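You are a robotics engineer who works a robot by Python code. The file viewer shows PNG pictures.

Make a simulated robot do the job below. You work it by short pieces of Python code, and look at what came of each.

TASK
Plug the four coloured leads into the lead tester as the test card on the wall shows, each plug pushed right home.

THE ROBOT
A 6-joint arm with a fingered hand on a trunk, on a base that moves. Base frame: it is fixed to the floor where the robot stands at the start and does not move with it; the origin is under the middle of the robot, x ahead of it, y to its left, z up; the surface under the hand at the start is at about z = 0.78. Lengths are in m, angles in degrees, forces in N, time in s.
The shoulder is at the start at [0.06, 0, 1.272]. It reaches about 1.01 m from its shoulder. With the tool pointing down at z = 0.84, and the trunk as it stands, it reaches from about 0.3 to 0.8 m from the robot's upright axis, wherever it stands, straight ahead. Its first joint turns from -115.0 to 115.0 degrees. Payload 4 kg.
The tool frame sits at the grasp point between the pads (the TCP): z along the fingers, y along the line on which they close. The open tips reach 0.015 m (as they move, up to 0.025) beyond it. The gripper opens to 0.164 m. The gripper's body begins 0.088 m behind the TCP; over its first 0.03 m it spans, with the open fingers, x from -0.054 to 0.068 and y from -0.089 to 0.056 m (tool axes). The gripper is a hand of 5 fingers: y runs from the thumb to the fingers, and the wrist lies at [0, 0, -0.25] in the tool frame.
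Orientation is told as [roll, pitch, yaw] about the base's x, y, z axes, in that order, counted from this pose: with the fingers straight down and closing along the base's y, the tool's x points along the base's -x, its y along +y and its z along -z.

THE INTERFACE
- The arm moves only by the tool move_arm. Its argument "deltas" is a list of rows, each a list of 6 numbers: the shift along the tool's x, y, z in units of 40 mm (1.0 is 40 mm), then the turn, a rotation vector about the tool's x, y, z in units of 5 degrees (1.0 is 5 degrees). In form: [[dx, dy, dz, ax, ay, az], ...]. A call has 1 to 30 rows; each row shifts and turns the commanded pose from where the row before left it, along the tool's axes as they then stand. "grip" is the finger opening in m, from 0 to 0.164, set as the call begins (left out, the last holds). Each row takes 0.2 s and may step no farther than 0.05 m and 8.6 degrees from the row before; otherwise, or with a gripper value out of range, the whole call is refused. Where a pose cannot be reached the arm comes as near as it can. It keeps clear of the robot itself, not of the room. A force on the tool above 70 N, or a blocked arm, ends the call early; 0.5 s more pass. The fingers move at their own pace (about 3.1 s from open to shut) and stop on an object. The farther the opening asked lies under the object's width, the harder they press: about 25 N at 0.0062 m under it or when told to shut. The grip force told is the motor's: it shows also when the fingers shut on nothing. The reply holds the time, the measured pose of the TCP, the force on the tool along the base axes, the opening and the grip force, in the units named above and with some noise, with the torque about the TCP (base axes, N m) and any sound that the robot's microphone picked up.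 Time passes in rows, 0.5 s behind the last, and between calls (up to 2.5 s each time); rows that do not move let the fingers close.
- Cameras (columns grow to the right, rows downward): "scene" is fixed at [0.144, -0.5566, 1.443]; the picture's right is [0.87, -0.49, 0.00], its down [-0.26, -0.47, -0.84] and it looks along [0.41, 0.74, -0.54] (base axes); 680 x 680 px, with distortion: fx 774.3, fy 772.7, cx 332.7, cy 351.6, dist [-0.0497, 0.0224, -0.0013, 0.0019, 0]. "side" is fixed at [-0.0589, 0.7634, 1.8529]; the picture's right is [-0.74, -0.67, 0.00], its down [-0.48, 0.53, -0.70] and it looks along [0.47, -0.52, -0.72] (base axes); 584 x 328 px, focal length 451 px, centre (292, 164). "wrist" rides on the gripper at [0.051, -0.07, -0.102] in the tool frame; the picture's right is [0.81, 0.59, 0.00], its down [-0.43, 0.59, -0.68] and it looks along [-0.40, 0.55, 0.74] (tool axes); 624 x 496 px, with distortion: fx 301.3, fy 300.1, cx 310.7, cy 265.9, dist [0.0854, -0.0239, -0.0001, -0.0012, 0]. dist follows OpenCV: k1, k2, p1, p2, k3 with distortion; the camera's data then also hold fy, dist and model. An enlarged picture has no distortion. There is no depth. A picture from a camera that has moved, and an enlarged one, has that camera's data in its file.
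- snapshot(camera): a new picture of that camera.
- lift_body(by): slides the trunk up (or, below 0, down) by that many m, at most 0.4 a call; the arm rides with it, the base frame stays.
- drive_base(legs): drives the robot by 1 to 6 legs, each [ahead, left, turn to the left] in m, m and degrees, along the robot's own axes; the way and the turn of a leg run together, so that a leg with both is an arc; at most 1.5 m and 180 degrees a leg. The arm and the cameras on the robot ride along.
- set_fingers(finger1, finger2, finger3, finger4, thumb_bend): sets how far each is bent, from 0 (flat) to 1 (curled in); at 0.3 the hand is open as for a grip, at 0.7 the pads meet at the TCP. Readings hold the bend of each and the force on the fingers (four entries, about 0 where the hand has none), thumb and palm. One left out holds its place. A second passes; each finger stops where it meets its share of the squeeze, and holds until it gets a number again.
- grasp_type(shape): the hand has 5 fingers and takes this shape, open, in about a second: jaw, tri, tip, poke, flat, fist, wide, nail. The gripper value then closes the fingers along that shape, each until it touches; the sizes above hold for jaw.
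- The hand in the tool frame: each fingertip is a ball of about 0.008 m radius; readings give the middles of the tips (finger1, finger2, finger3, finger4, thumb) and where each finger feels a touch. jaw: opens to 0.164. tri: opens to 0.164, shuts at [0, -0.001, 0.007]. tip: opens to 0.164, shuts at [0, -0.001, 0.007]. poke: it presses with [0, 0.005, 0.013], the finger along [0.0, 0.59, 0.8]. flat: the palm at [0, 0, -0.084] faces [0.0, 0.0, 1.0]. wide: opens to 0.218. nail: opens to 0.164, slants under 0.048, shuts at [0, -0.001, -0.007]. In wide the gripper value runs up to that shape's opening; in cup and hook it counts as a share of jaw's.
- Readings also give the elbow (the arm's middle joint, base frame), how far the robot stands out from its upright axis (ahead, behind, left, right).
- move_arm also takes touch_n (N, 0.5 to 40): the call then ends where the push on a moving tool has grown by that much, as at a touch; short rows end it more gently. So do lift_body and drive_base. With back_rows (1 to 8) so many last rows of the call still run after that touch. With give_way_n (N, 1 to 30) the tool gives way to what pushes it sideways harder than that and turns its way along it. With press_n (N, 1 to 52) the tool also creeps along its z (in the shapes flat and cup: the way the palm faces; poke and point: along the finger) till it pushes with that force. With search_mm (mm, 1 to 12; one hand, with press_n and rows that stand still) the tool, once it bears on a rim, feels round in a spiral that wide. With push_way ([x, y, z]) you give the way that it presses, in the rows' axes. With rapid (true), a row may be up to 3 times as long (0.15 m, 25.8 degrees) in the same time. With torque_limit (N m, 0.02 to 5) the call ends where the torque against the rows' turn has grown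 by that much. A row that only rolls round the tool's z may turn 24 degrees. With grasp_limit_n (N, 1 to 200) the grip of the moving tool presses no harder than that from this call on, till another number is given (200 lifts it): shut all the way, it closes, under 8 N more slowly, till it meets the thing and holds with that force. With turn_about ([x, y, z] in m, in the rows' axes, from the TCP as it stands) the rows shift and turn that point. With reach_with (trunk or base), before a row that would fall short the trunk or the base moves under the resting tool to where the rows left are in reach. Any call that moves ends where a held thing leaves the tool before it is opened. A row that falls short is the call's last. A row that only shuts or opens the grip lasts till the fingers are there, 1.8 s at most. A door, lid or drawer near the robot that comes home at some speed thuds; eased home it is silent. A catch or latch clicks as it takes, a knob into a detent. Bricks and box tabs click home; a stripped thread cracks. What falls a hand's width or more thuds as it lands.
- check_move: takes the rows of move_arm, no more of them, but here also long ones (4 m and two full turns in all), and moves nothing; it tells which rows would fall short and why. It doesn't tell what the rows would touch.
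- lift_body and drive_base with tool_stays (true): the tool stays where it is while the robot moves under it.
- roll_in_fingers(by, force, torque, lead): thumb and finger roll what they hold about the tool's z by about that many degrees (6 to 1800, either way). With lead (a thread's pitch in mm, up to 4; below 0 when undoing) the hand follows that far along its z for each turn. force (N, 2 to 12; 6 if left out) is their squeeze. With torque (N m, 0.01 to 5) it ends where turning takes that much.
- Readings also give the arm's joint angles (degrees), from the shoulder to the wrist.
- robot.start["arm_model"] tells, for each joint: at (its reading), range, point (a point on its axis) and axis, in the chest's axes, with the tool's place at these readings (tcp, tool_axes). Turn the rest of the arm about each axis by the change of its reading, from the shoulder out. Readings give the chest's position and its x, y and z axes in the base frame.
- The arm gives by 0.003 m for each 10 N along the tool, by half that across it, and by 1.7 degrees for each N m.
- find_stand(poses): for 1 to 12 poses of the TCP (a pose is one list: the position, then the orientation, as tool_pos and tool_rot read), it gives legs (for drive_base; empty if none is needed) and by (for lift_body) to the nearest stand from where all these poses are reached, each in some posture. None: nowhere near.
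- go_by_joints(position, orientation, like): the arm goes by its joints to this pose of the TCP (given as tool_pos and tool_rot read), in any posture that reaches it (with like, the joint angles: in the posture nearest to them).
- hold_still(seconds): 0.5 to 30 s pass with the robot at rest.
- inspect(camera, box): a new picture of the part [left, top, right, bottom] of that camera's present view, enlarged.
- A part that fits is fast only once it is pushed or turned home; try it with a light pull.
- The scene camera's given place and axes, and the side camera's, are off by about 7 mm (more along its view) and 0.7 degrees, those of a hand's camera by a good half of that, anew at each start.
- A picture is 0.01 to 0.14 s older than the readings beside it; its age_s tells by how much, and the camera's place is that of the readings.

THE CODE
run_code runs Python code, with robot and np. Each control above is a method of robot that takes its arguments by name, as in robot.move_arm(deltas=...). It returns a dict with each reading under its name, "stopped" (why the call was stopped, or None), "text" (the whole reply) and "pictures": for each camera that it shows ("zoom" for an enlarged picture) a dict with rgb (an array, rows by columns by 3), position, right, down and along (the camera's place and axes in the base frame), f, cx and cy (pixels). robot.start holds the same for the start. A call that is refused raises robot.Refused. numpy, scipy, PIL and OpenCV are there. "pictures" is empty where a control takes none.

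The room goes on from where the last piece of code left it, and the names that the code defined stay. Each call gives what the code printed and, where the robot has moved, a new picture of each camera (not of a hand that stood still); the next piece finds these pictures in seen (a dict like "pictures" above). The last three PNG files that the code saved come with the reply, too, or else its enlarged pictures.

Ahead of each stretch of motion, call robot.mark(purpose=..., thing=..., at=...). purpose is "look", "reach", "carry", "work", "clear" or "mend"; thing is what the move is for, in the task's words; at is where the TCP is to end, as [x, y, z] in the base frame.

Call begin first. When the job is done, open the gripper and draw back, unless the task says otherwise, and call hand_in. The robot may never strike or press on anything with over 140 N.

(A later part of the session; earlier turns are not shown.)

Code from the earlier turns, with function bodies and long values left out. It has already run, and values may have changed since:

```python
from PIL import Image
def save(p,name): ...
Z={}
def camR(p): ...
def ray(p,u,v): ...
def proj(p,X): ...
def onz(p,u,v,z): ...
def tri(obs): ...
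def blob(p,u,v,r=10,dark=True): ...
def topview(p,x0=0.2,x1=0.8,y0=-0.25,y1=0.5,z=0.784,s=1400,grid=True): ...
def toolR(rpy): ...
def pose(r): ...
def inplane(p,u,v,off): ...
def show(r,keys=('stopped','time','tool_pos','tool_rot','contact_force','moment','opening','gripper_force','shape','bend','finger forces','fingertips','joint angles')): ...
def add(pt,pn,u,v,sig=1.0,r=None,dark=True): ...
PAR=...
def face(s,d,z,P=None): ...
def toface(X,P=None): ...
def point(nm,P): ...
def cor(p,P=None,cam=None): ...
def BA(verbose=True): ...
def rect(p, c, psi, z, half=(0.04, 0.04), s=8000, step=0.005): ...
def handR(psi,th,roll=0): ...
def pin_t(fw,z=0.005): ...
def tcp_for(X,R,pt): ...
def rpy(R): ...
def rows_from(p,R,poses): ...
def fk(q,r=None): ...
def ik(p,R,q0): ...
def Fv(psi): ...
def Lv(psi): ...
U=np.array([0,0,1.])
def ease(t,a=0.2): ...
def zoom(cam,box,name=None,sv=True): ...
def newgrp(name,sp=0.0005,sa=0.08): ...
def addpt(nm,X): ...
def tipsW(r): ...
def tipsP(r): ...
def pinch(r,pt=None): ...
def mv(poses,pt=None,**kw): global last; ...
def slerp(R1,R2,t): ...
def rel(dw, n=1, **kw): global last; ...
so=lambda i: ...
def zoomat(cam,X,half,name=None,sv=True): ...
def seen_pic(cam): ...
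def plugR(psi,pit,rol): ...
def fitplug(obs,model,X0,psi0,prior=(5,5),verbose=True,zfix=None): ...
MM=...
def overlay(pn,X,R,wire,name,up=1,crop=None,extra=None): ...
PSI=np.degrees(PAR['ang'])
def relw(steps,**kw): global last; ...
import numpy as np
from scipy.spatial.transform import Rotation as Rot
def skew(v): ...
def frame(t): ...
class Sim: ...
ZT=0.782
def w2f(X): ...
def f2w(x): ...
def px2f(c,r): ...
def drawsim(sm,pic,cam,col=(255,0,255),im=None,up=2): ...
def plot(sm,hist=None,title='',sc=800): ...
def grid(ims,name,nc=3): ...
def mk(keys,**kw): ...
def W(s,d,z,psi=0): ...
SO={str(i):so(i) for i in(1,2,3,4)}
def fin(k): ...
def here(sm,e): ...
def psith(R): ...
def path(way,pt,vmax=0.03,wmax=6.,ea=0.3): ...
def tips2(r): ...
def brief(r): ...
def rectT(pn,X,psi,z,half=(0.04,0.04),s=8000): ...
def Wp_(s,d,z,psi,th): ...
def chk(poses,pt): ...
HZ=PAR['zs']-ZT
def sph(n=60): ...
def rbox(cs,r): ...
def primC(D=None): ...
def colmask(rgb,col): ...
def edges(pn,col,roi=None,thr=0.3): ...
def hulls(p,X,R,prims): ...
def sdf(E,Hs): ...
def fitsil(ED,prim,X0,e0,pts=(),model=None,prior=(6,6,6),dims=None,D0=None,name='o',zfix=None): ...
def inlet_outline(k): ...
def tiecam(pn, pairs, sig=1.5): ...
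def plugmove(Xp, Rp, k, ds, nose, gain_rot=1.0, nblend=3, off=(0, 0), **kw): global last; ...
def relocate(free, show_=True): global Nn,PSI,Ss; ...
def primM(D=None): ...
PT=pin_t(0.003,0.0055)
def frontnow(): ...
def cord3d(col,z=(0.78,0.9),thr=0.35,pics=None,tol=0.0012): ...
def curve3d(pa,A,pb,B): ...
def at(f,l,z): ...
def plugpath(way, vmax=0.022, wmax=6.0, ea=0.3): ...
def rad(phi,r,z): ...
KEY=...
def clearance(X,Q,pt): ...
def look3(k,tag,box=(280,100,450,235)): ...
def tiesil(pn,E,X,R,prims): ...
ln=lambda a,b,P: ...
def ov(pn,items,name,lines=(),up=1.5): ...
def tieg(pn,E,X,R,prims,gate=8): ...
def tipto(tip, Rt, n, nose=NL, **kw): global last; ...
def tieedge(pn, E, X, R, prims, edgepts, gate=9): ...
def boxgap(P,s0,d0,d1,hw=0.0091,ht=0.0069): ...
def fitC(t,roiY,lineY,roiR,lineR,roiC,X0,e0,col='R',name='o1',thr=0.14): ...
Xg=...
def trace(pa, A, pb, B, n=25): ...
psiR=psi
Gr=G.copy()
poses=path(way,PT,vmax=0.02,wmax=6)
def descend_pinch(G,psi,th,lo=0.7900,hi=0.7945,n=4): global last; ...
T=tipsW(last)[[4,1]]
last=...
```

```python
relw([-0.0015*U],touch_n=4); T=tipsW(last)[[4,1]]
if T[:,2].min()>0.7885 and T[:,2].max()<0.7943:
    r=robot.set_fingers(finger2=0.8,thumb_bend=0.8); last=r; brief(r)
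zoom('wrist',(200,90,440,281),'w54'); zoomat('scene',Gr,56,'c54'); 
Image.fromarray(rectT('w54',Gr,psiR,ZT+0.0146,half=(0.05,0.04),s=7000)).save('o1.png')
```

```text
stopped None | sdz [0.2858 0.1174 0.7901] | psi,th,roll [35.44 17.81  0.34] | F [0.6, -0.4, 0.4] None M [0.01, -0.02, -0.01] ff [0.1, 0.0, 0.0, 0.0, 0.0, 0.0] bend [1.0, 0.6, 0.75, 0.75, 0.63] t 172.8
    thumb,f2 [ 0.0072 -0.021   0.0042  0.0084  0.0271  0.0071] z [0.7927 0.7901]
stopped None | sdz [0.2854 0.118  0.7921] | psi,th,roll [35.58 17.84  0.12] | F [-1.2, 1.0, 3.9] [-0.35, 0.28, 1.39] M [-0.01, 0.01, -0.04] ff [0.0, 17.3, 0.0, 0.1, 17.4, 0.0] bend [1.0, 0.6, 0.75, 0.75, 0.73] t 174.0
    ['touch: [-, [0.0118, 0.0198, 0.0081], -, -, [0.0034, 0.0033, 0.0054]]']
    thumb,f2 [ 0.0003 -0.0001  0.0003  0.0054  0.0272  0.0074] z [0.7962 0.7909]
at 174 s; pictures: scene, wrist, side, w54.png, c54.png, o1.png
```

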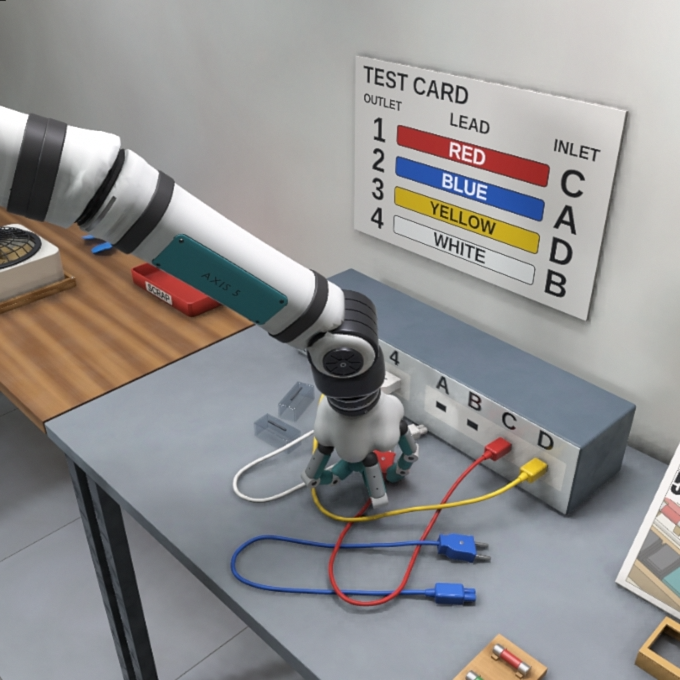

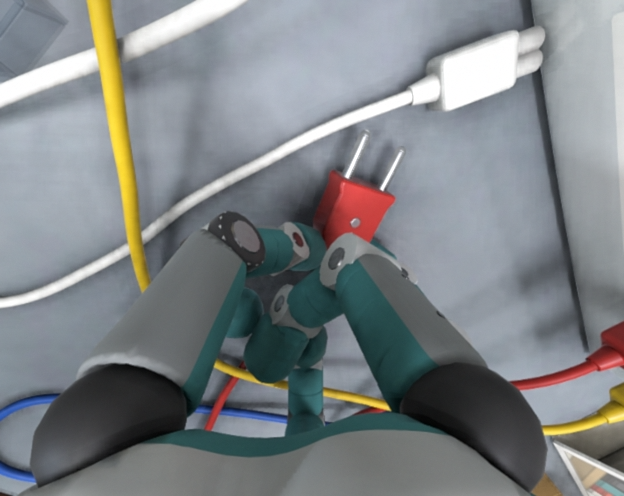

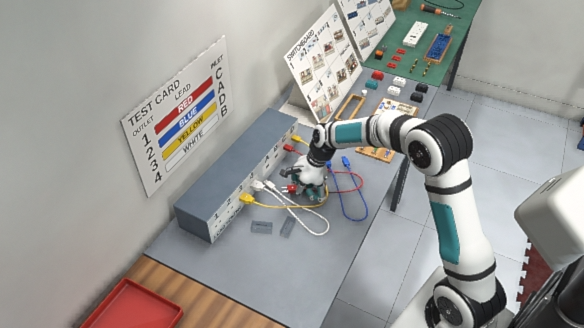

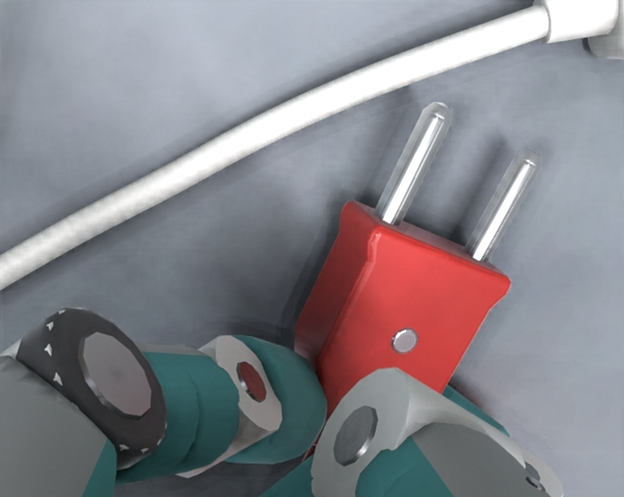

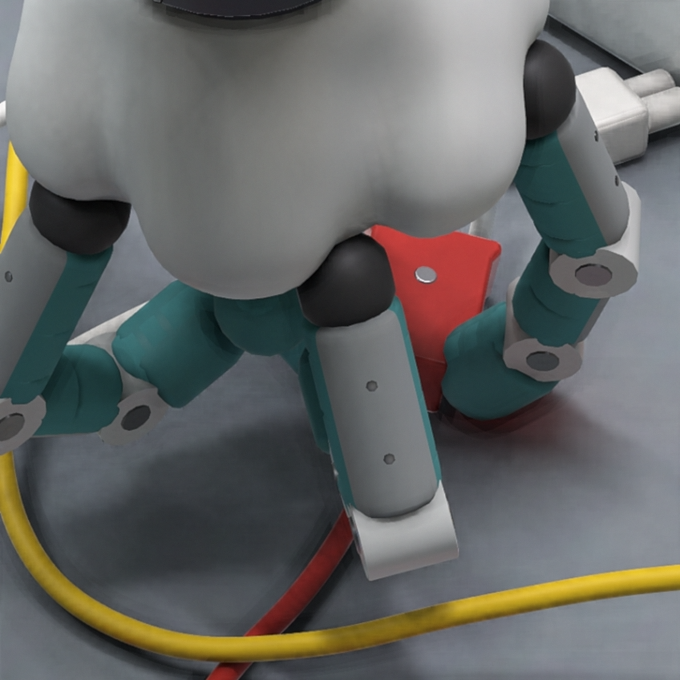

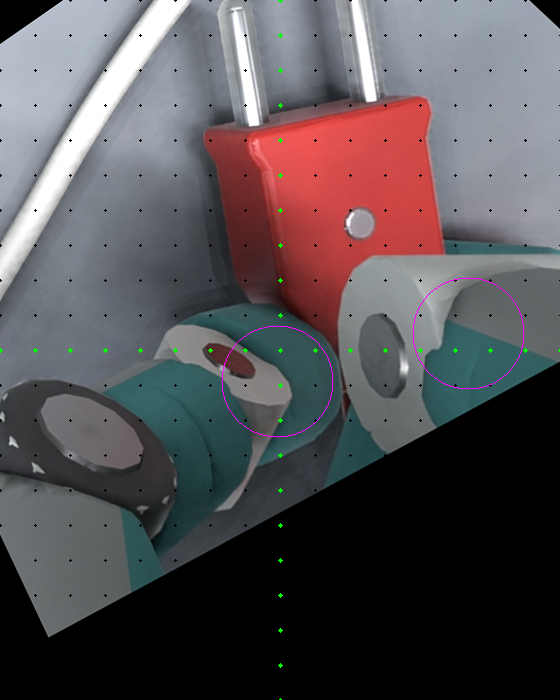

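```python
zoomat('side',Gr,48,'s54')
pts=[('sw','w54',404,341,1.5),('sw','c54',426,274,1.0)]
ED={'w54':edges('w54','R',roi=(290,195,515,385),thr=0.16),'c54':edges('c54','R',roi=(380,220,505,320),thr=0.3)}
Xq,Rq=fitplug([o[:4] for o in pts]+[('pL','w54',434,115),('pR','w54',524,163)],MM,Xg,psiR+10,prior=(10,30))
e=Rot.from_matrix(Rq).as_euler('ZYX',degrees=True)*[1,-1,1]
Xq,Rq,_=fitsil(ED,primM,Xq,e,pts=pts+[('pL','w54',434,115,3),('pR','w54',524,163,3)],model=MM,prior=(10,10,10),name='o1')
T=tipsW(last); print('tips in plug frame',[(Rq.T@(t-Xq)).round(4) for t in T[[4,1]]])
p,R=pose(last); PF=R.T@(Xq-p); PFR=R.T@Rq; Q=plugR(PSI,0,0)@PFR.T; print(psith(Q)); clearance(face(SO['1'],0,PAR['zs']),Q,PF)
```

```text
front centre [0.579  0.0857 0.791 ] sdz [0.2784 0.0839 0.791 ] psi,pitch,roll [46.43  1.31  7.98] sd [0.25 0.26 0.55 0.61 1.43 2.09] 
 res [ 2.1 -0.5 -2.6  0.8  0.1  0.9 -0.  -0.3  0.1  0.3]
front sdz [0.2782 0.0841 0.7908] psi-PSI,pitch,roll [33.2   0.04 -2.59]  {'w54': (199, 1.43), 'c54': (47, 1.9)}
tips in plug frame [array([-0.0363,  0.0131,  0.006 ]), array([-0.0343, -0.0147, -0.0005])]
(np.float64(2.371483628054075), np.float64(17.342016458013592), np.float64(2.665679390564281))
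   f1pip      s 0.030 d 0.018 z 0.112  gap to tester 0.007
   f1base     s 0.032 d 0.022 z 0.162  gap to tester 0.048
   thpip      s -0.016 d 0.030 z 0.111  gap to tester 0.018
   thpip_open s -0.025 d 0.025 z 0.114  gap to tester 0.014
   thbase     s -0.016 d 0.044 z 0.155  gap to tester 0.053
   f2pip      s 0.079 d 0.044 z 0.109  gap to tester 0.032
   cam        s -0.016 d -0.009 z 0.188  gap to tester 0.064
   f3dip      s 0.043 d 0.083 z 0.074  gap to tester 0.073
   f3pip      s 0.054 d 0.112 z 0.089  gap to tester 0.100
   f4dip      s -0.008 d 0.074 z 0.076  gap to tester 0.064
   f4pip      s -0.027 d 0.097 z 0.093  gap to tester 0.085
at 174 s; pictures: s54.png, o1.png
```

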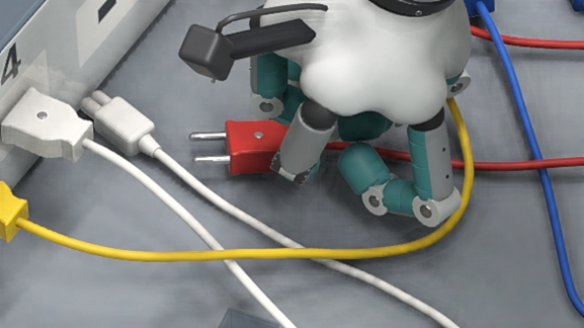

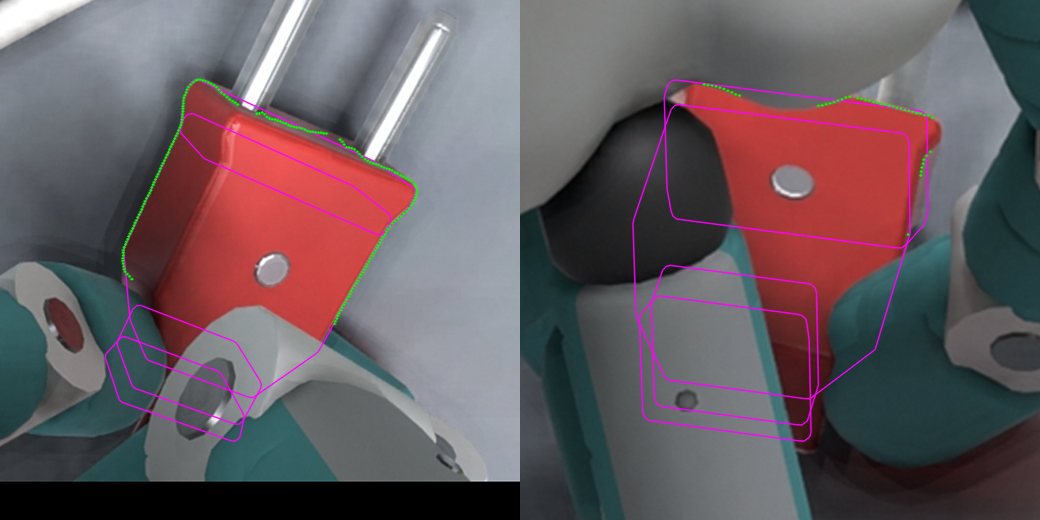

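```python
pts=[('sw','w54',404,341,3),('sw','c54',426,274,1.0),('sw','s54',258.5,135,0.7),('pL','w54',434,115,4),('pR','w54',524,163,4),('pL','s54',199,158.5,1),('pR','s54',194,135.5,1)]
Xq,Rq=fitplug(pts,MM,Xg,psiR+10,prior=(10,30))
e=Rot.from_matrix(Rq).as_euler('ZYX',degrees=True)*[1,-1,1]
tiecam('w54',[(Xq+Rq@MM[o[0]],o[2:4]) for o in pts if o[1]=='w54'])
ED['s54']=edges('s54','R',roi=(220,115,275,180),thr=0.25); ED['c54']=edges('c54','R',roi=(440,225,505,310),thr=0.3)
Xq,Rq,_=fitsil(ED,primM,Xq,e,pts=pts,model=MM,prior=(10,10,10),name='o1')
T=tipsW(last); print('tips in plug frame',[(Rq.T@(t-Xq)).round(4) for t in T[[4,1]]])
p,R=pose(last); PF=R.T@(Xq-p); PFR=R.T@Rq; Q=plugR(PSI,0,0)@PFR.T; print(psith(Q)); clearance(face(SO['1'],0,PAR['zs']),Q,PF)
```

```text
front centre [0.5789 0.086  0.7929] sdz [0.2781 0.0839 0.7929] psi,pitch,roll [48.7   5.85 10.3 ] sd [0.29 0.36 0.51 1.11 1.6  2.43] 
 res [ 2.2  1.1 -1.1  0.4  1.2 -0.4  0.4  1.   1.1 -1.  -1.7  0.7 -0.6  0.8  0.6  0.3]
tie w54 [ 0.44  0.32 -0.28] [ 0.   -0.11  0.15] res [ 2.5  1.8 -2.2  3.   0.2 -4.7]
front sdz [0.2783 0.0838 0.793 ] psi-PSI,pitch,roll [33.59  0.82 11.73]  {'w54': (201, 1.44), 'c54': (52, 1.38), 's54': (68, 0.6)}
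tips in plug frame [array([-0.0365,  0.0143,  0.0008]), array([-0.0347, -0.0143,  0.0014])]
(np.float64(1.765106297080174), np.float64(19.21428113323611), np.float64(-11.556599970449083))
   f1pip      s 0.016 d 0.018 z 0.107  gap to tester 0.006
   f1base     s 0.005 d 0.021 z 0.156  gap to tester 0.041
   thpip      s -0.028 d 0.029 z 0.094  gap to tester 0.017
   thpip_open s -0.038 d 0.024 z 0.094  gap to tester 0.012
   thbase     s -0.039 d 0.042 z 0.137  gap to tester 0.040
   f2pip      s 0.065 d 0.044 z 0.116  gap to tester 0.033
   cam        s -0.048 d -0.011 z 0.169  gap to tester 0.045
   f3dip      s 0.038 d 0.083 z 0.074  gap to tester 0.074
   f3pip      s 0.044 d 0.112 z 0.091  gap to tester 0.100
   f4dip      s -0.013 d 0.073 z 0.063  gap to tester 0.064
   f4pip      s -0.035 d 0.097 z 0.075  gap to tester 0.085
at 174 s; pictures: o1.png
```

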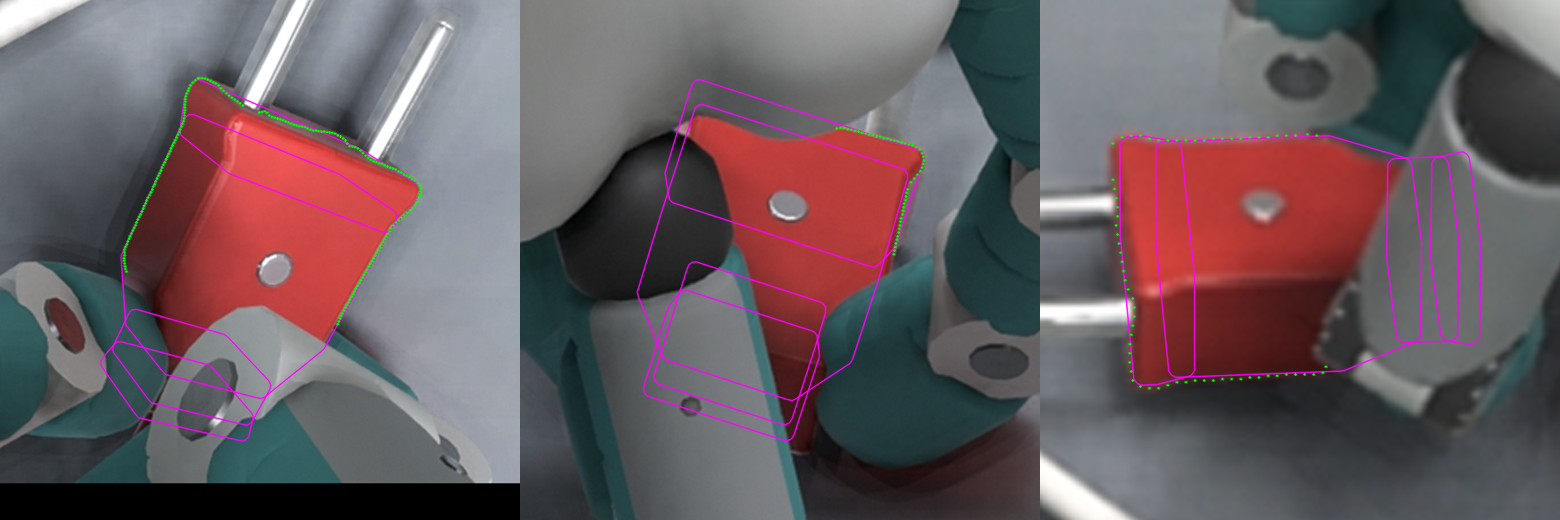

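```python
way=[(0.276,0.084,0.05,30,0,8),(0.20,0.072,0.115,16,0,3),(0.075,0.058,0.105,3,0,0),(SO['1'],0.036,HZ+0.001,0,0,0)]
poses=plugpath(way,vmax=0.02); print(len(poses))
if chk(poses,PF):
    robot.mark(purpose='carry',thing="red lead's mains plug to outlet 1",at=[float(v) for v in tcp_for(*poses[-1],PF)])
    mv(poses,PF); brief(last); print(frontnow()); look3('1','55')
```

```text
25
every row is in reach | joints min [-26.  10.  -0. 103. -26.  39.  43.] max [ 14.  25.   0. 111.  21.  46. 147.]
stopped stopped in row 25: the held thing left the tool; the commanded pose is now the measured one | pinch [0.5758 0.3328 0.8351] want [0.5734 0.3315 0.8379] | psi,th,roll [  1.79  19.17 -11.24] | F [-0.5, 0.7, -0.4] None ff [0.0, 0.0, 0.1, 0.0, 0.0, 0.0] t 180.3
    ["joints allow a turn about the tool's z of: [20.0, -320.0]", 'stopped in row 25: the held thing left the tool; the commanded pose is now the measured one']
stopped stopped in row 25: the held thing left the tool; the commanded pose is now the measured one | sdz [0.0238 0.0658 0.8321] | psi,th,roll [  1.79  19.17 -11.24] | F [-0.5, 0.7, -0.4] None M [0.0, -0.04, 0.0] ff [0.0, 0.0, 0.1, 0.0, 0.0, 0.0] bend [1.0, 0.71, 0.75, 0.75, 0.87] t 180.3
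    thumb,f2 [-0.0046  0.0144 -0.0117  0.0051  0.0092  0.0014] z [0.8484 0.8383]
[0.0365 0.0333 0.8351]
at 180 s; pictures: scene, wrist, side, w55.png, c55.png, s55.png
```

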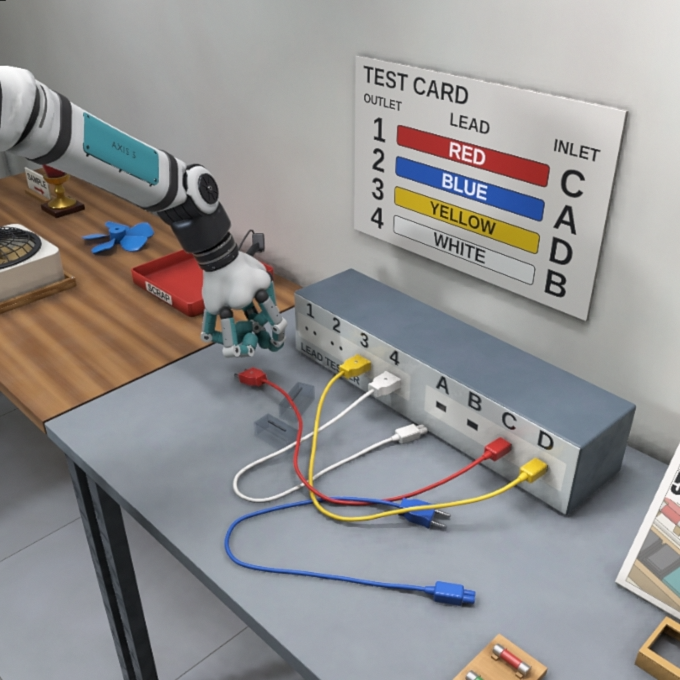

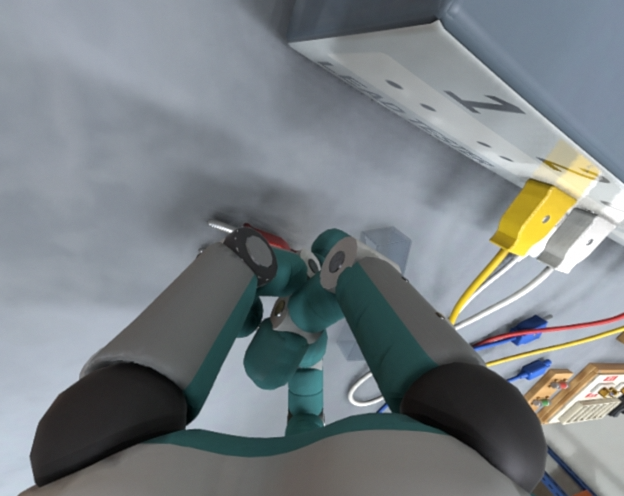

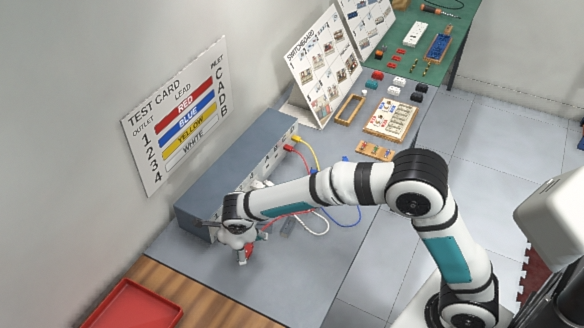

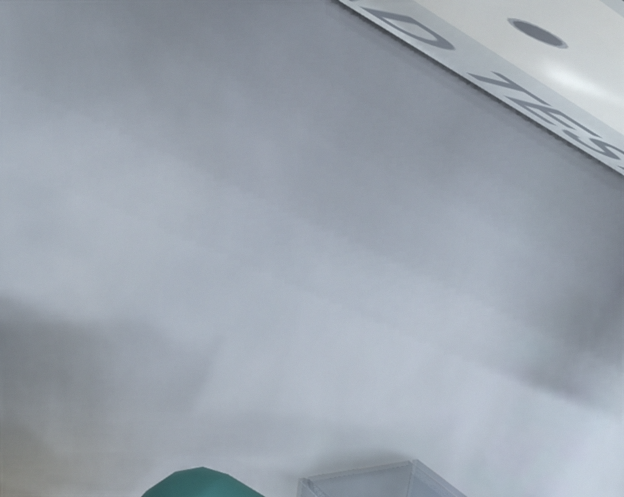

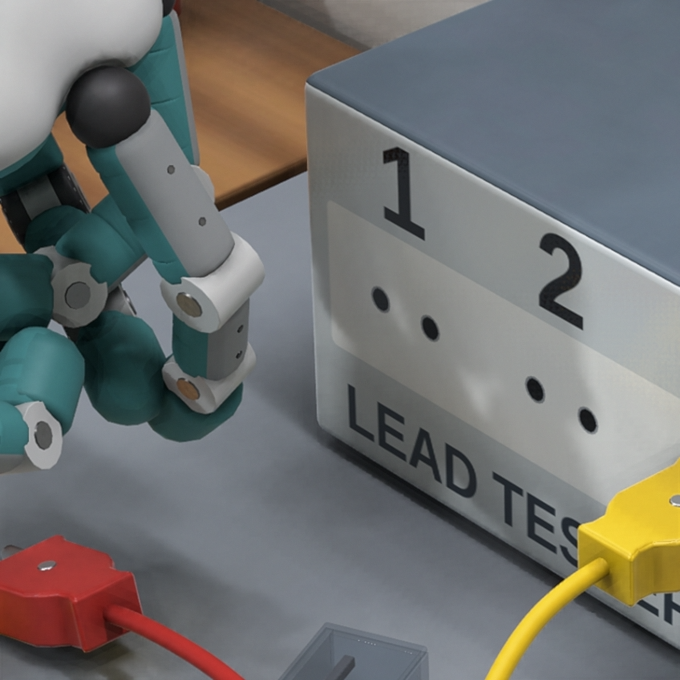

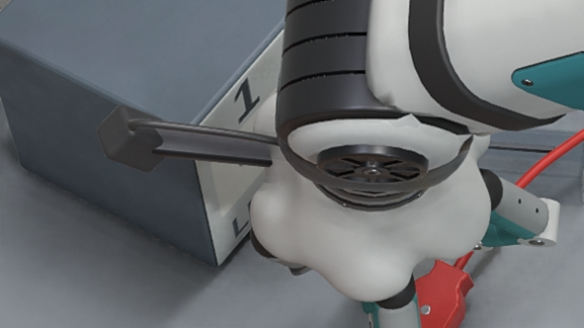

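```python
zoom('scene',(190,320,530,630),'c56'); zoom('scene',(215,340,365,490),'c57'); zoom('scene',(290,430,470,560),'c58'); print(last['text'])
```

```text
time: 180.3
tool_pos: [0.5367, 0.3388, 0.8362]
tool_rot: [5.3, 21.5, 166.7]
contact_force: [-0.5, 0.7, -0.4]
moment: [0.0, -0.04, 0.0]
opening: 0.0276
gripper_force: 0.1
shape: fingers
bend: [1.0, 0.71, 0.75, 0.75, 0.87]
finger forces: [0.0, 0.0, 0.1, 0.0, 0.0, 0.0]
fingertips: [[-0.0205, 0.0074, -0.0478], [0.0077, 0.0072, 0.0014], [-0.0156, 0.0217, -0.0321], [-0.0263, -0.0082, -0.0324], [0.0001, 0.0151, -0.0117]]
joint angles: [-25.4, 22.5, 0.0, 103.2, -25.9, 43.3, 146.8]
elbow: [0.1356, 0.2318, 1.2731]
joints allow a turn about the tool's z of: [20.0, -320.0]
trunk travel left (down, up): [-0.491, 0.499]
robot x, y, heading: [-0.0792, 0.1558, -0.1]
stands out: [0.666, 0.344, 0.317, 0.316]
chest position: [-0.0808, 0.1597, 0.963]
chest axes: [[1.0, -0.0043, -0.0014], [0.0043, 1.0, -0.0016], [0.0014, 0.0016, 1.0]]
stopped in row 25: the held thing left the tool; the commanded pose is now the measured one
at 180 s; pictures: c56.png, c57.png, c58.png
```

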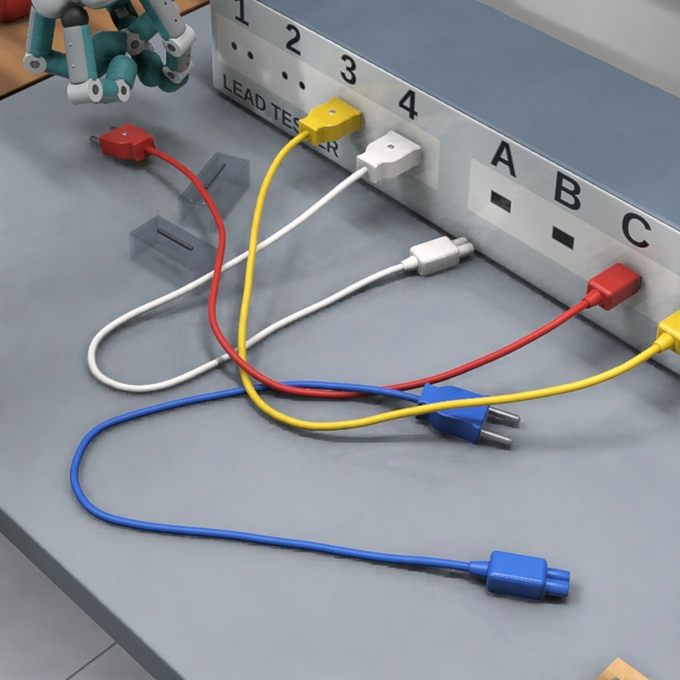

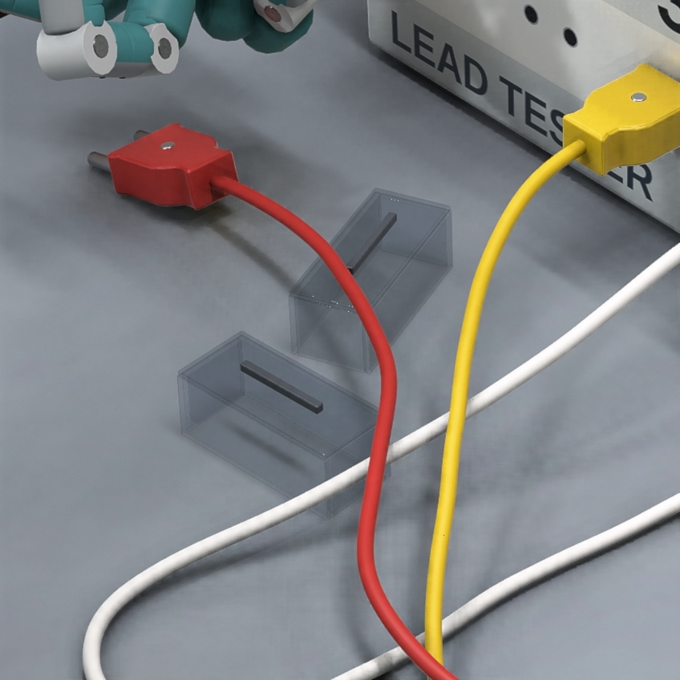

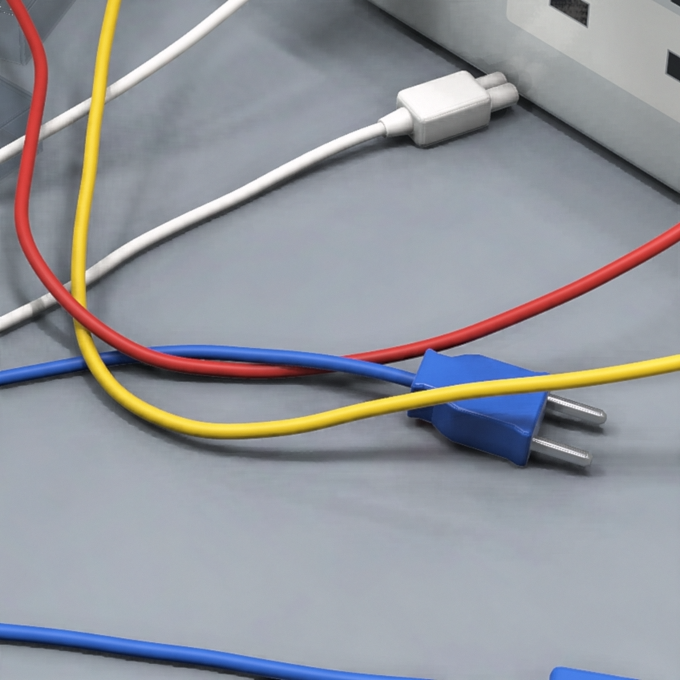

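```python
zoom('side',(215,180,375,270),'s56'); zoom('side',(260,130,400,210),'s57'); zoom('wrist',(380,200,624,440),'w57');
```

```text
at 180 s; pictures: s56.png, s57.png, w57.png
```

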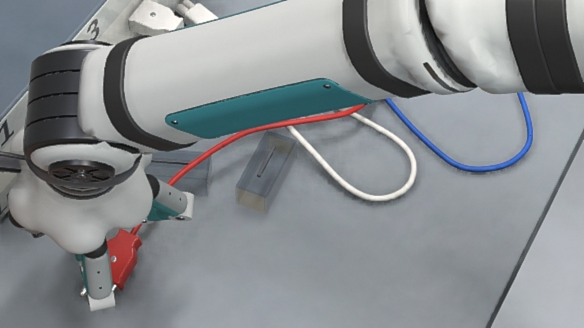

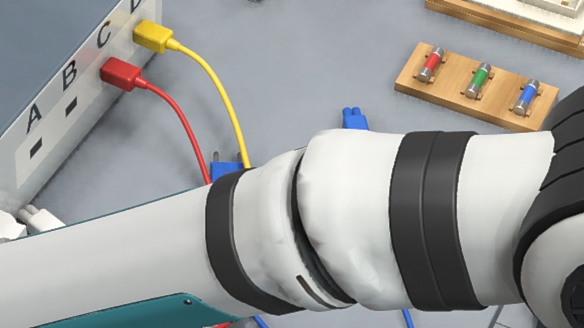

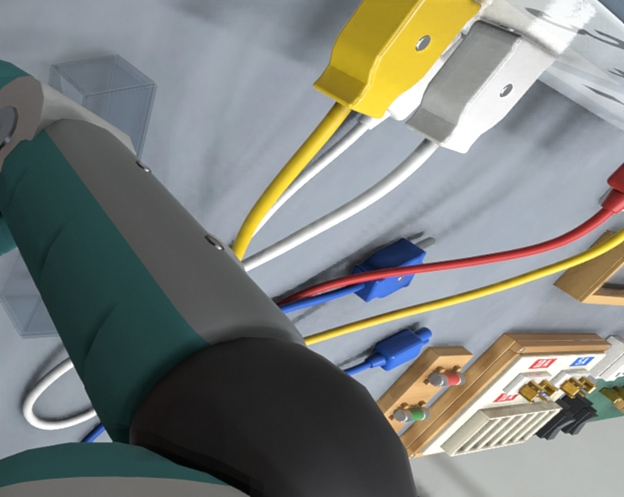

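```python
zoomat('scene',face(0.03,0.10,0.79),40,'c59'); zoomat('side',face(0.03,0.10,0.79),40,'s59'); zoom('wrist',(190,170,350,297),'w59');
```

```text
at 180 s; pictures: c59.png, s59.png, w59.png
```

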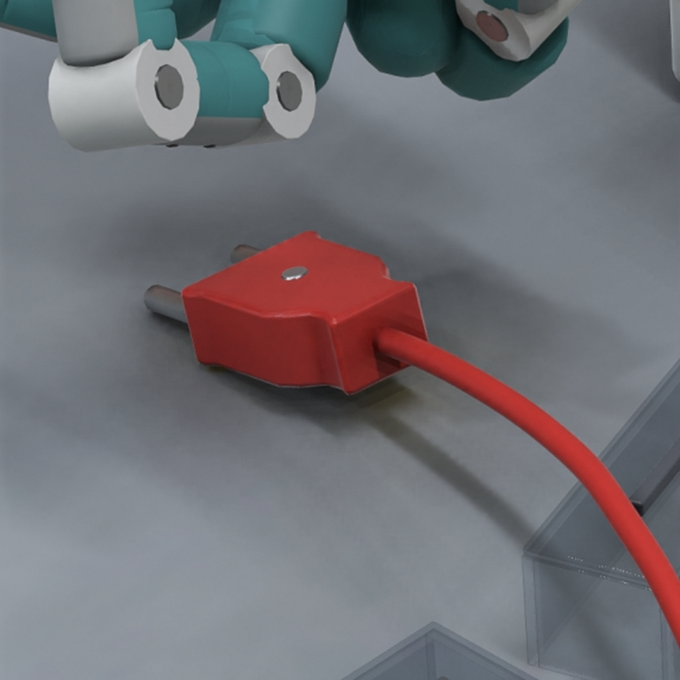

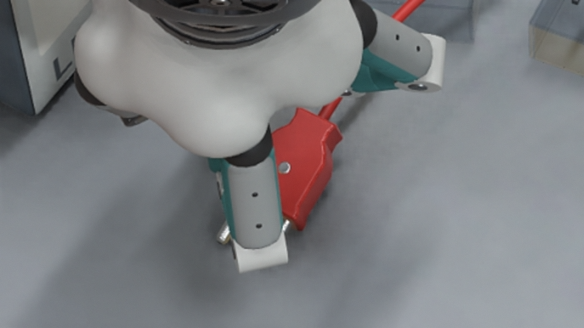

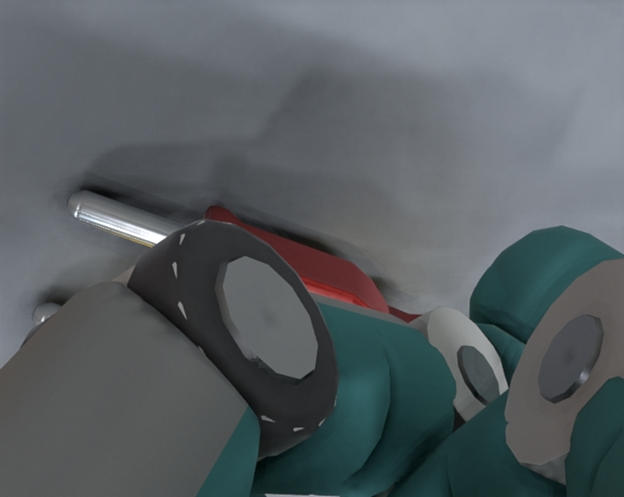

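```python
pts=[('sw','c59',294,273,1),('sw','s59',284.5,168.5,1),('pL','c59',158,299,2),('pR','c59',243,257,2),('pR','s59',223,237,1.5),('pR','w59',82,205,4)]
Xg,Rg=fitplug(pts,MM,face(0.02,0.10,0.79),PSI+90,prior=(30,20))
e=Rot.from_matrix(Rg).as_euler('ZYX',degrees=True)*[1,-1,1]
Ec=edges('c59','R',roi=(175,225,432,400),thr=0.3); Es=edges('s59','R',roi=(280,105,345,235),thr=0.25)
Xg,Rg,_=fitsil({'c59':Ec,'s59':Es},primM,Xg,e,pts=pts,model=MM,prior=(10,10,10),name='o1')
print('neck',toface(Xg+Rg@[-0.0335,0,0]))
# covers: top corners in c57
c=cor(Z['c57'])
for nm,Pp in (('cov1',[(376,189),(452,204),(368,312),(290,293)]),('cov2',[(243,333),(395,412),(328,456),(178,377)])):
    Q=np.array([toface(onz(c,u,v,ZT+0.023)) for u,v in Pp]); print(nm,Q[:,:2].round(3).tolist(),Q.mean(0).round(3))
```

```text
front centre [0.5031 0.3459 0.7879] sdz [0.0079 0.1015 0.7879] psi,pitch,roll [101.7  -14.91  -0.6 ] sd [0.19 0.23 0.21 0.59 0.52 1.39] 
 res [-0.3  0.2 -0.3 -0.6  0.2 -0.1  1.2  0.5 -1.   0.4 -1.4  2.1 -0.5 -0. ]
front sdz [0.0077 0.1018 0.7883] psi-PSI,pitch,roll [ 90.56 -14.85   0.58]  {'c59': (297, 0.6), 's59': (83, 0.64)}
neck [0.0401 0.1015 0.7969]
cov1 [[0.092, 0.072], [0.115, 0.06], [0.141, 0.116], [0.117, 0.127]] [0.116 0.094 0.805]
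cov2 [[0.124, 0.15], [0.183, 0.141], [0.186, 0.168], [0.128, 0.177]] [0.155 0.159 0.805]
at 180 s; pictures: o1.png
```

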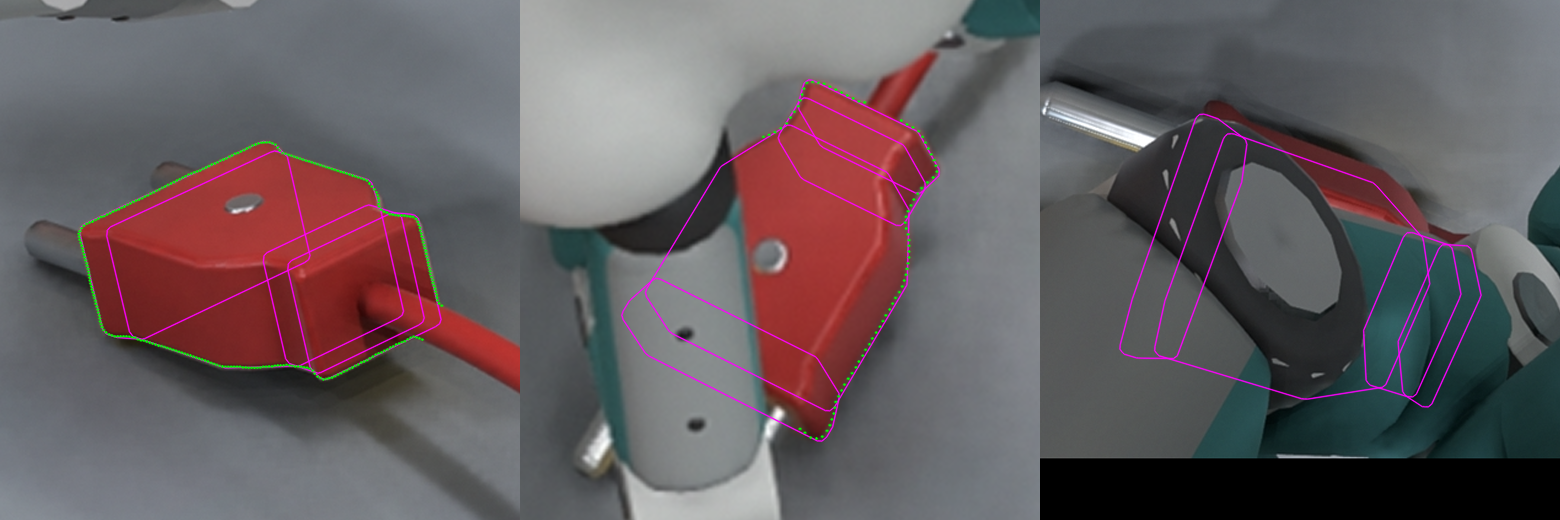

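```python
psiR=np.degrees(np.arctan2(Rg[1,0],Rg[0,0])); Gr=Xg+Rg@[-0.0335,0.002,0]; Gr[2]+=0.0003; thR=6
print(toface(Gr),psiR); clearance(Gr,handR(psiR,thR),PT)
way=[(face(0.032,0.085,0.843),50,12,-4),(Gr+U*0.028,psiR,thR,0)]
poses=path(way,PT,vmax=0.02,wmax=7); print(len(poses)); chk(poses,PT)
for X,Q in poses[::3]:
    p=tcp_for(X,Q,PT); g=[(np.hypot(max(toface(p+Q@v)[1],0),max((p+Q@v)[2]-0.888,0))-rr,k) for k,(v,rr) in KEY.items()]; lo=min(((p+Q@v)[2]-rr-ZT,k) for k,(v,rr) in KEY.items()); print(toface(X).round(3),min(g),lo)
```

```text
[0.0401 0.1035 0.7972] 103.09817200161896
   f1pip      s 0.015 d 0.104 z 0.067  gap to tester 0.092
   f1base     s 0.009 d 0.104 z 0.117  gap to tester 0.091
   thpip      s 0.035 d 0.146 z 0.068  gap to tester 0.134
   thpip_open s 0.032 d 0.157 z 0.069  gap to tester 0.145
   thbase     s 0.040 d 0.146 z 0.113  gap to tester 0.133
   f2pip      s 0.031 d 0.050 z 0.069  gap to tester 0.038
   cam        s -0.017 d 0.158 z 0.135  gap to tester 0.143
   f3dip      s 0.082 d 0.077 z 0.042  gap to tester 0.067
   f3pip      s 0.105 d 0.062 z 0.063  gap to tester 0.050
   f4dip      s 0.082 d 0.129 z 0.042  gap to tester 0.120
   f4pip      s 0.105 d 0.144 z 0.063  gap to tester 0.132
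21
every row is in reach | joints min [-25.  19.  -0.  96. -26.  39.  14.] max [-13.  26.   0. 105.   9.  58. 146.]
[0.024 0.066 0.832] (np.float64(0.03925974989061923), 'f1pip') (np.float64(0.052485558676677035), 'f4dip')
[0.025 0.069 0.836] (np.float64(0.04279462084533908), 'f1pip') (np.float64(0.05786350600108592), 'f4dip')
[0.028 0.077 0.841] (np.float64(0.05037441366759271), 'f1pip') (np.float64(0.0665595026344673), 'f4dip')
[0.032 0.085 0.843] (np.float64(0.04271618364824284), 'f2pip') (np.float64(0.07211632579715854), 'f4dip')
[0.035 0.092 0.84 ] (np.float64(0.035063867864573744), 'f2pip') (np.float64(0.07245307153082048), 'f4dip')
[0.038 0.099 0.833] (np.float64(0.03403355990048361), 'f2pip') (np.float64(0.06731230166722524), 'f4dip')
[0.04  0.103 0.827] (np.float64(0.037391555497723605), 'f2pip') (np.float64(0.06212459638230117), 'f4dip')
at 180 s; pictures: scene, wrist, side
```

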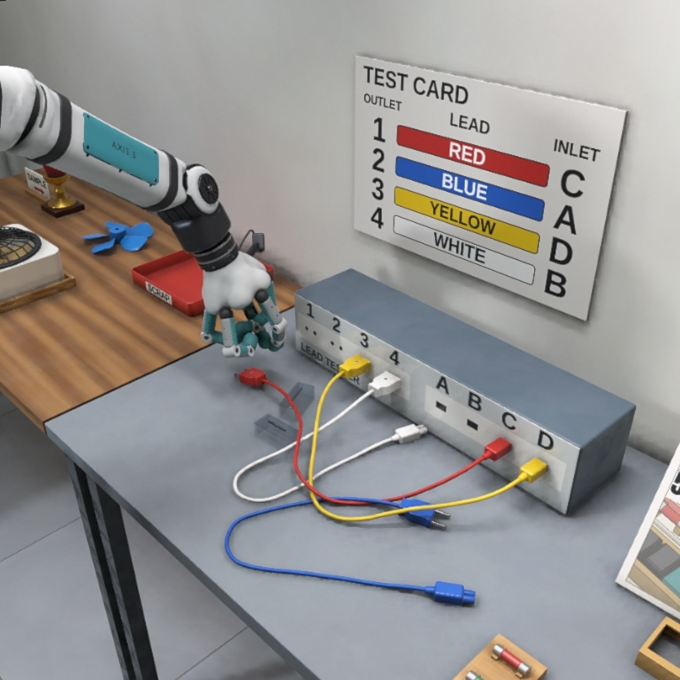

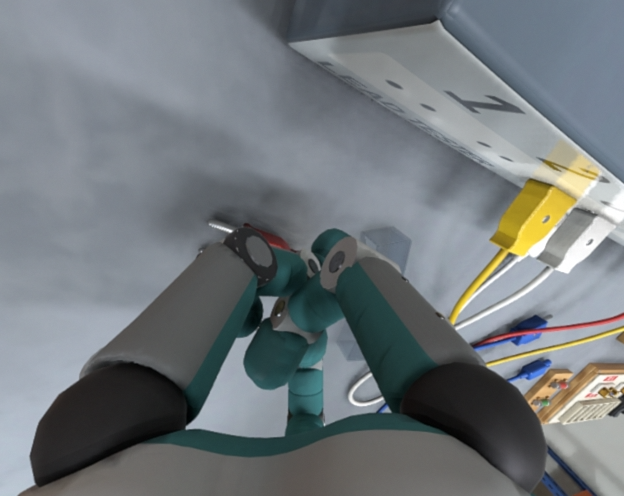

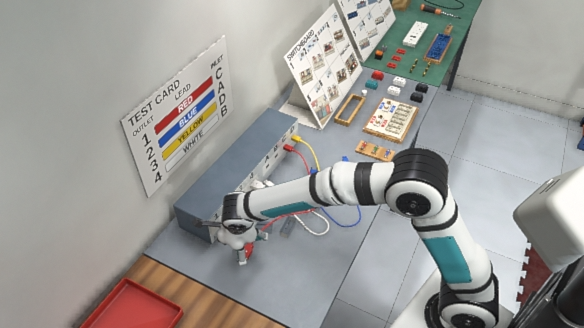

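```python
robot.mark(purpose='mend',thing="pick the dropped red mains plug up again",at=[float(v) for v in tcp_for(Gr,handR(psiR,thR),PT)])
r=robot.set_fingers(finger2=0.62,thumb_bend=0.615); last=r; brief(r)
poses=path(way,PT,vmax=0.02,wmax=7); mv(poses); brief(last)
zoom('wrist',(200,90,440,281),'w60'); zoomat('scene',Gr,56,'c60'); 
Image.fromarray(rectT('w60',Gr,psiR,Gr[2]+0.006,half=(0.05,0.04),s=7000)).save('o1.png')
```

```text
stopped None | sdz [0.0235 0.0661 0.8321] | psi,th,roll [  1.79  19.17 -11.24] | F [-0.7, -0.1, 0.8] [0.12, -0.12, -0.19] M [0.02, 0.0, -0.01] ff [0.1, 0.0, 0.0, 0.0, 0.0, 0.0] bend [1.0, 0.62, 0.75, 0.75, 0.62] t 181.6
    thumb,f2 [ 0.0067 -0.0192  0.0009  0.0073  0.0239  0.0066] z [0.8338 0.8371]
stopped None | pinch [0.507  0.3138 0.8249] want [0.5081 0.3141 0.8252] | psi,th,roll [103.27   6.01  -0.28] | F [-0.1, 0.1, -0.2] None ff [0.1, 0.0, 0.0, 0.0, 0.1, 0.0] t 186.3
    ["joints allow a turn about the tool's z of: [150.0, -180.0]"]
stopped None | sdz [0.0402 0.1046 0.8249] | psi,th,roll [103.27   6.01  -0.28] | F [-0.1, 0.1, -0.2] None M [-0.02, 0.03, -0.02] ff [0.1, 0.0, 0.0, 0.0, 0.1, 0.0] bend [1.0, 0.62, 0.75, 0.75, 0.62] t 186.3
    thumb,f2 [ 0.0071 -0.0236  0.0054  0.0073  0.0239  0.0066] z [0.8254 0.8244]
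at 186 s; pictures: scene, wrist, side, w60.png, c60.png, o1.png
```

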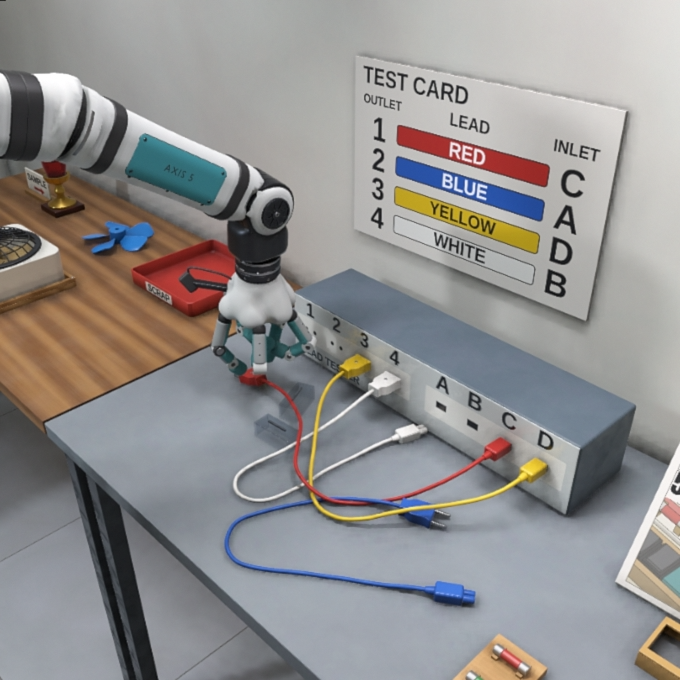

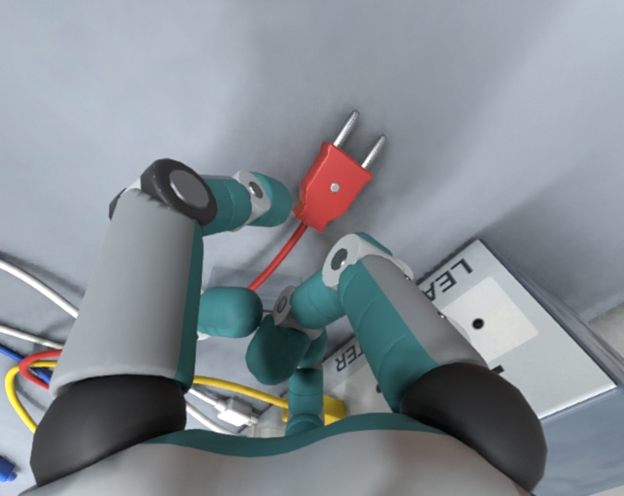

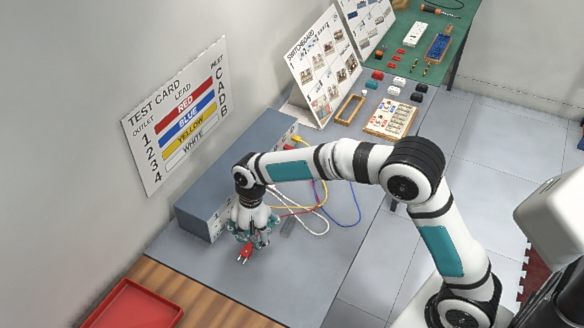

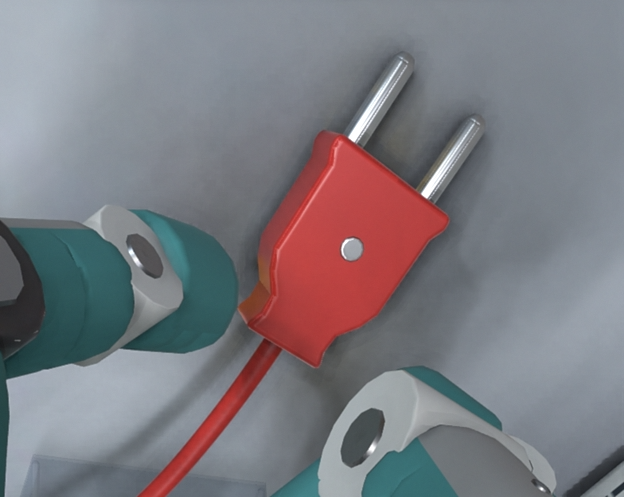

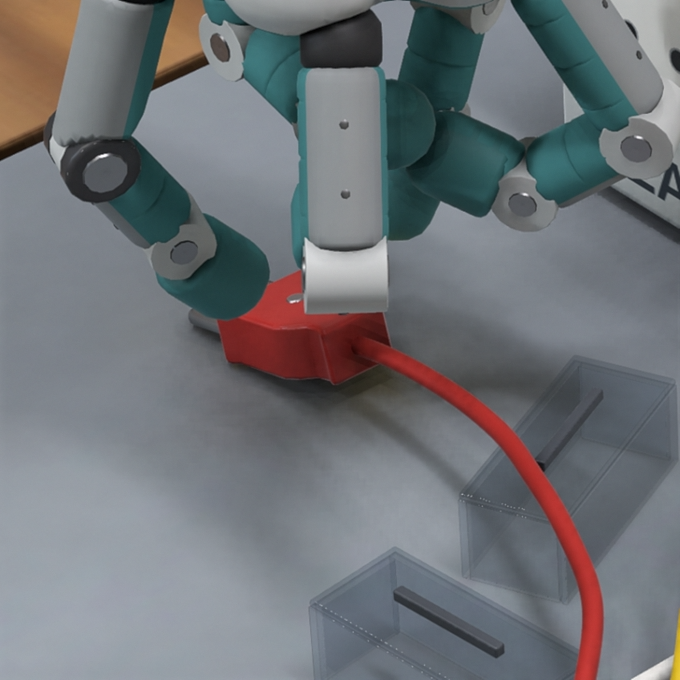

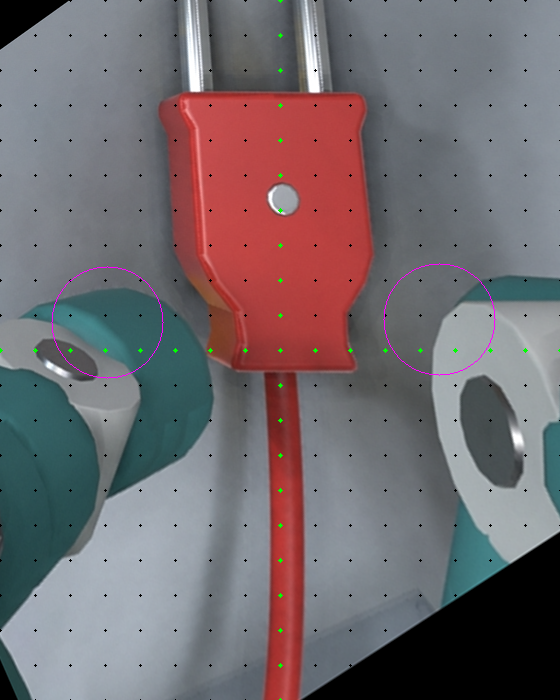

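```python
G2=Gr+0.0015*Fv(psiR)-0.0005*Lv(psiR); G2[2]=0.7952
print(descend_pinch(G2,psiR,thR,lo=0.7935,hi=0.7980,n=5))
zoom('wrist',(200,90,440,281),'w61'); zoomat('scene',Gr,56,'c61'); zoomat('side',Gr,48,'s61');
```

```text
stopped None | pinch [0.5084 0.315  0.7943] want [0.5082 0.3157 0.7952] | psi,th,roll [103.19   5.98  -0.06] | F [-0.1, 0.2, 0.2] None ff [0.0, 0.0, 0.1, 0.1, 0.0, 0.0] t 188.0
    ["joints allow a turn about the tool's z of: [150.0, -180.0]"]
tips z [0.7948 0.7937] rel [np.float64(0.0033), np.float64(0.0037)] [np.float64(0.0236), np.float64(-0.0239)] ff [0.0, 0.0, 0.1, 0.1, 0.0, 0.0]
stopped None | sdz [0.0394 0.103  0.7945] | psi,th,roll [103.28   5.95  -0.15] | F [-0.1, -0.5, -0.6] [0.12, -0.04, -0.19] M [0.0, 0.0, 0.0] ff [0.0, 11.2, 0.1, 0.0, 11.7, 0.0] bend [1.0, 0.66, 0.75, 0.75, 0.69] t 189.2
    ['touch: [-, [0.0079, 0.0129, 0.0074], -, -, [0.0019, -0.0049, 0.0051]]']
    thumb,f2 [ 0.0027 -0.0072  0.0037  0.0027  0.0191  0.0046] z [0.7963 0.7955]
True
at 189 s; pictures: scene, wrist, side, w61.png, c61.png, s61.png
```

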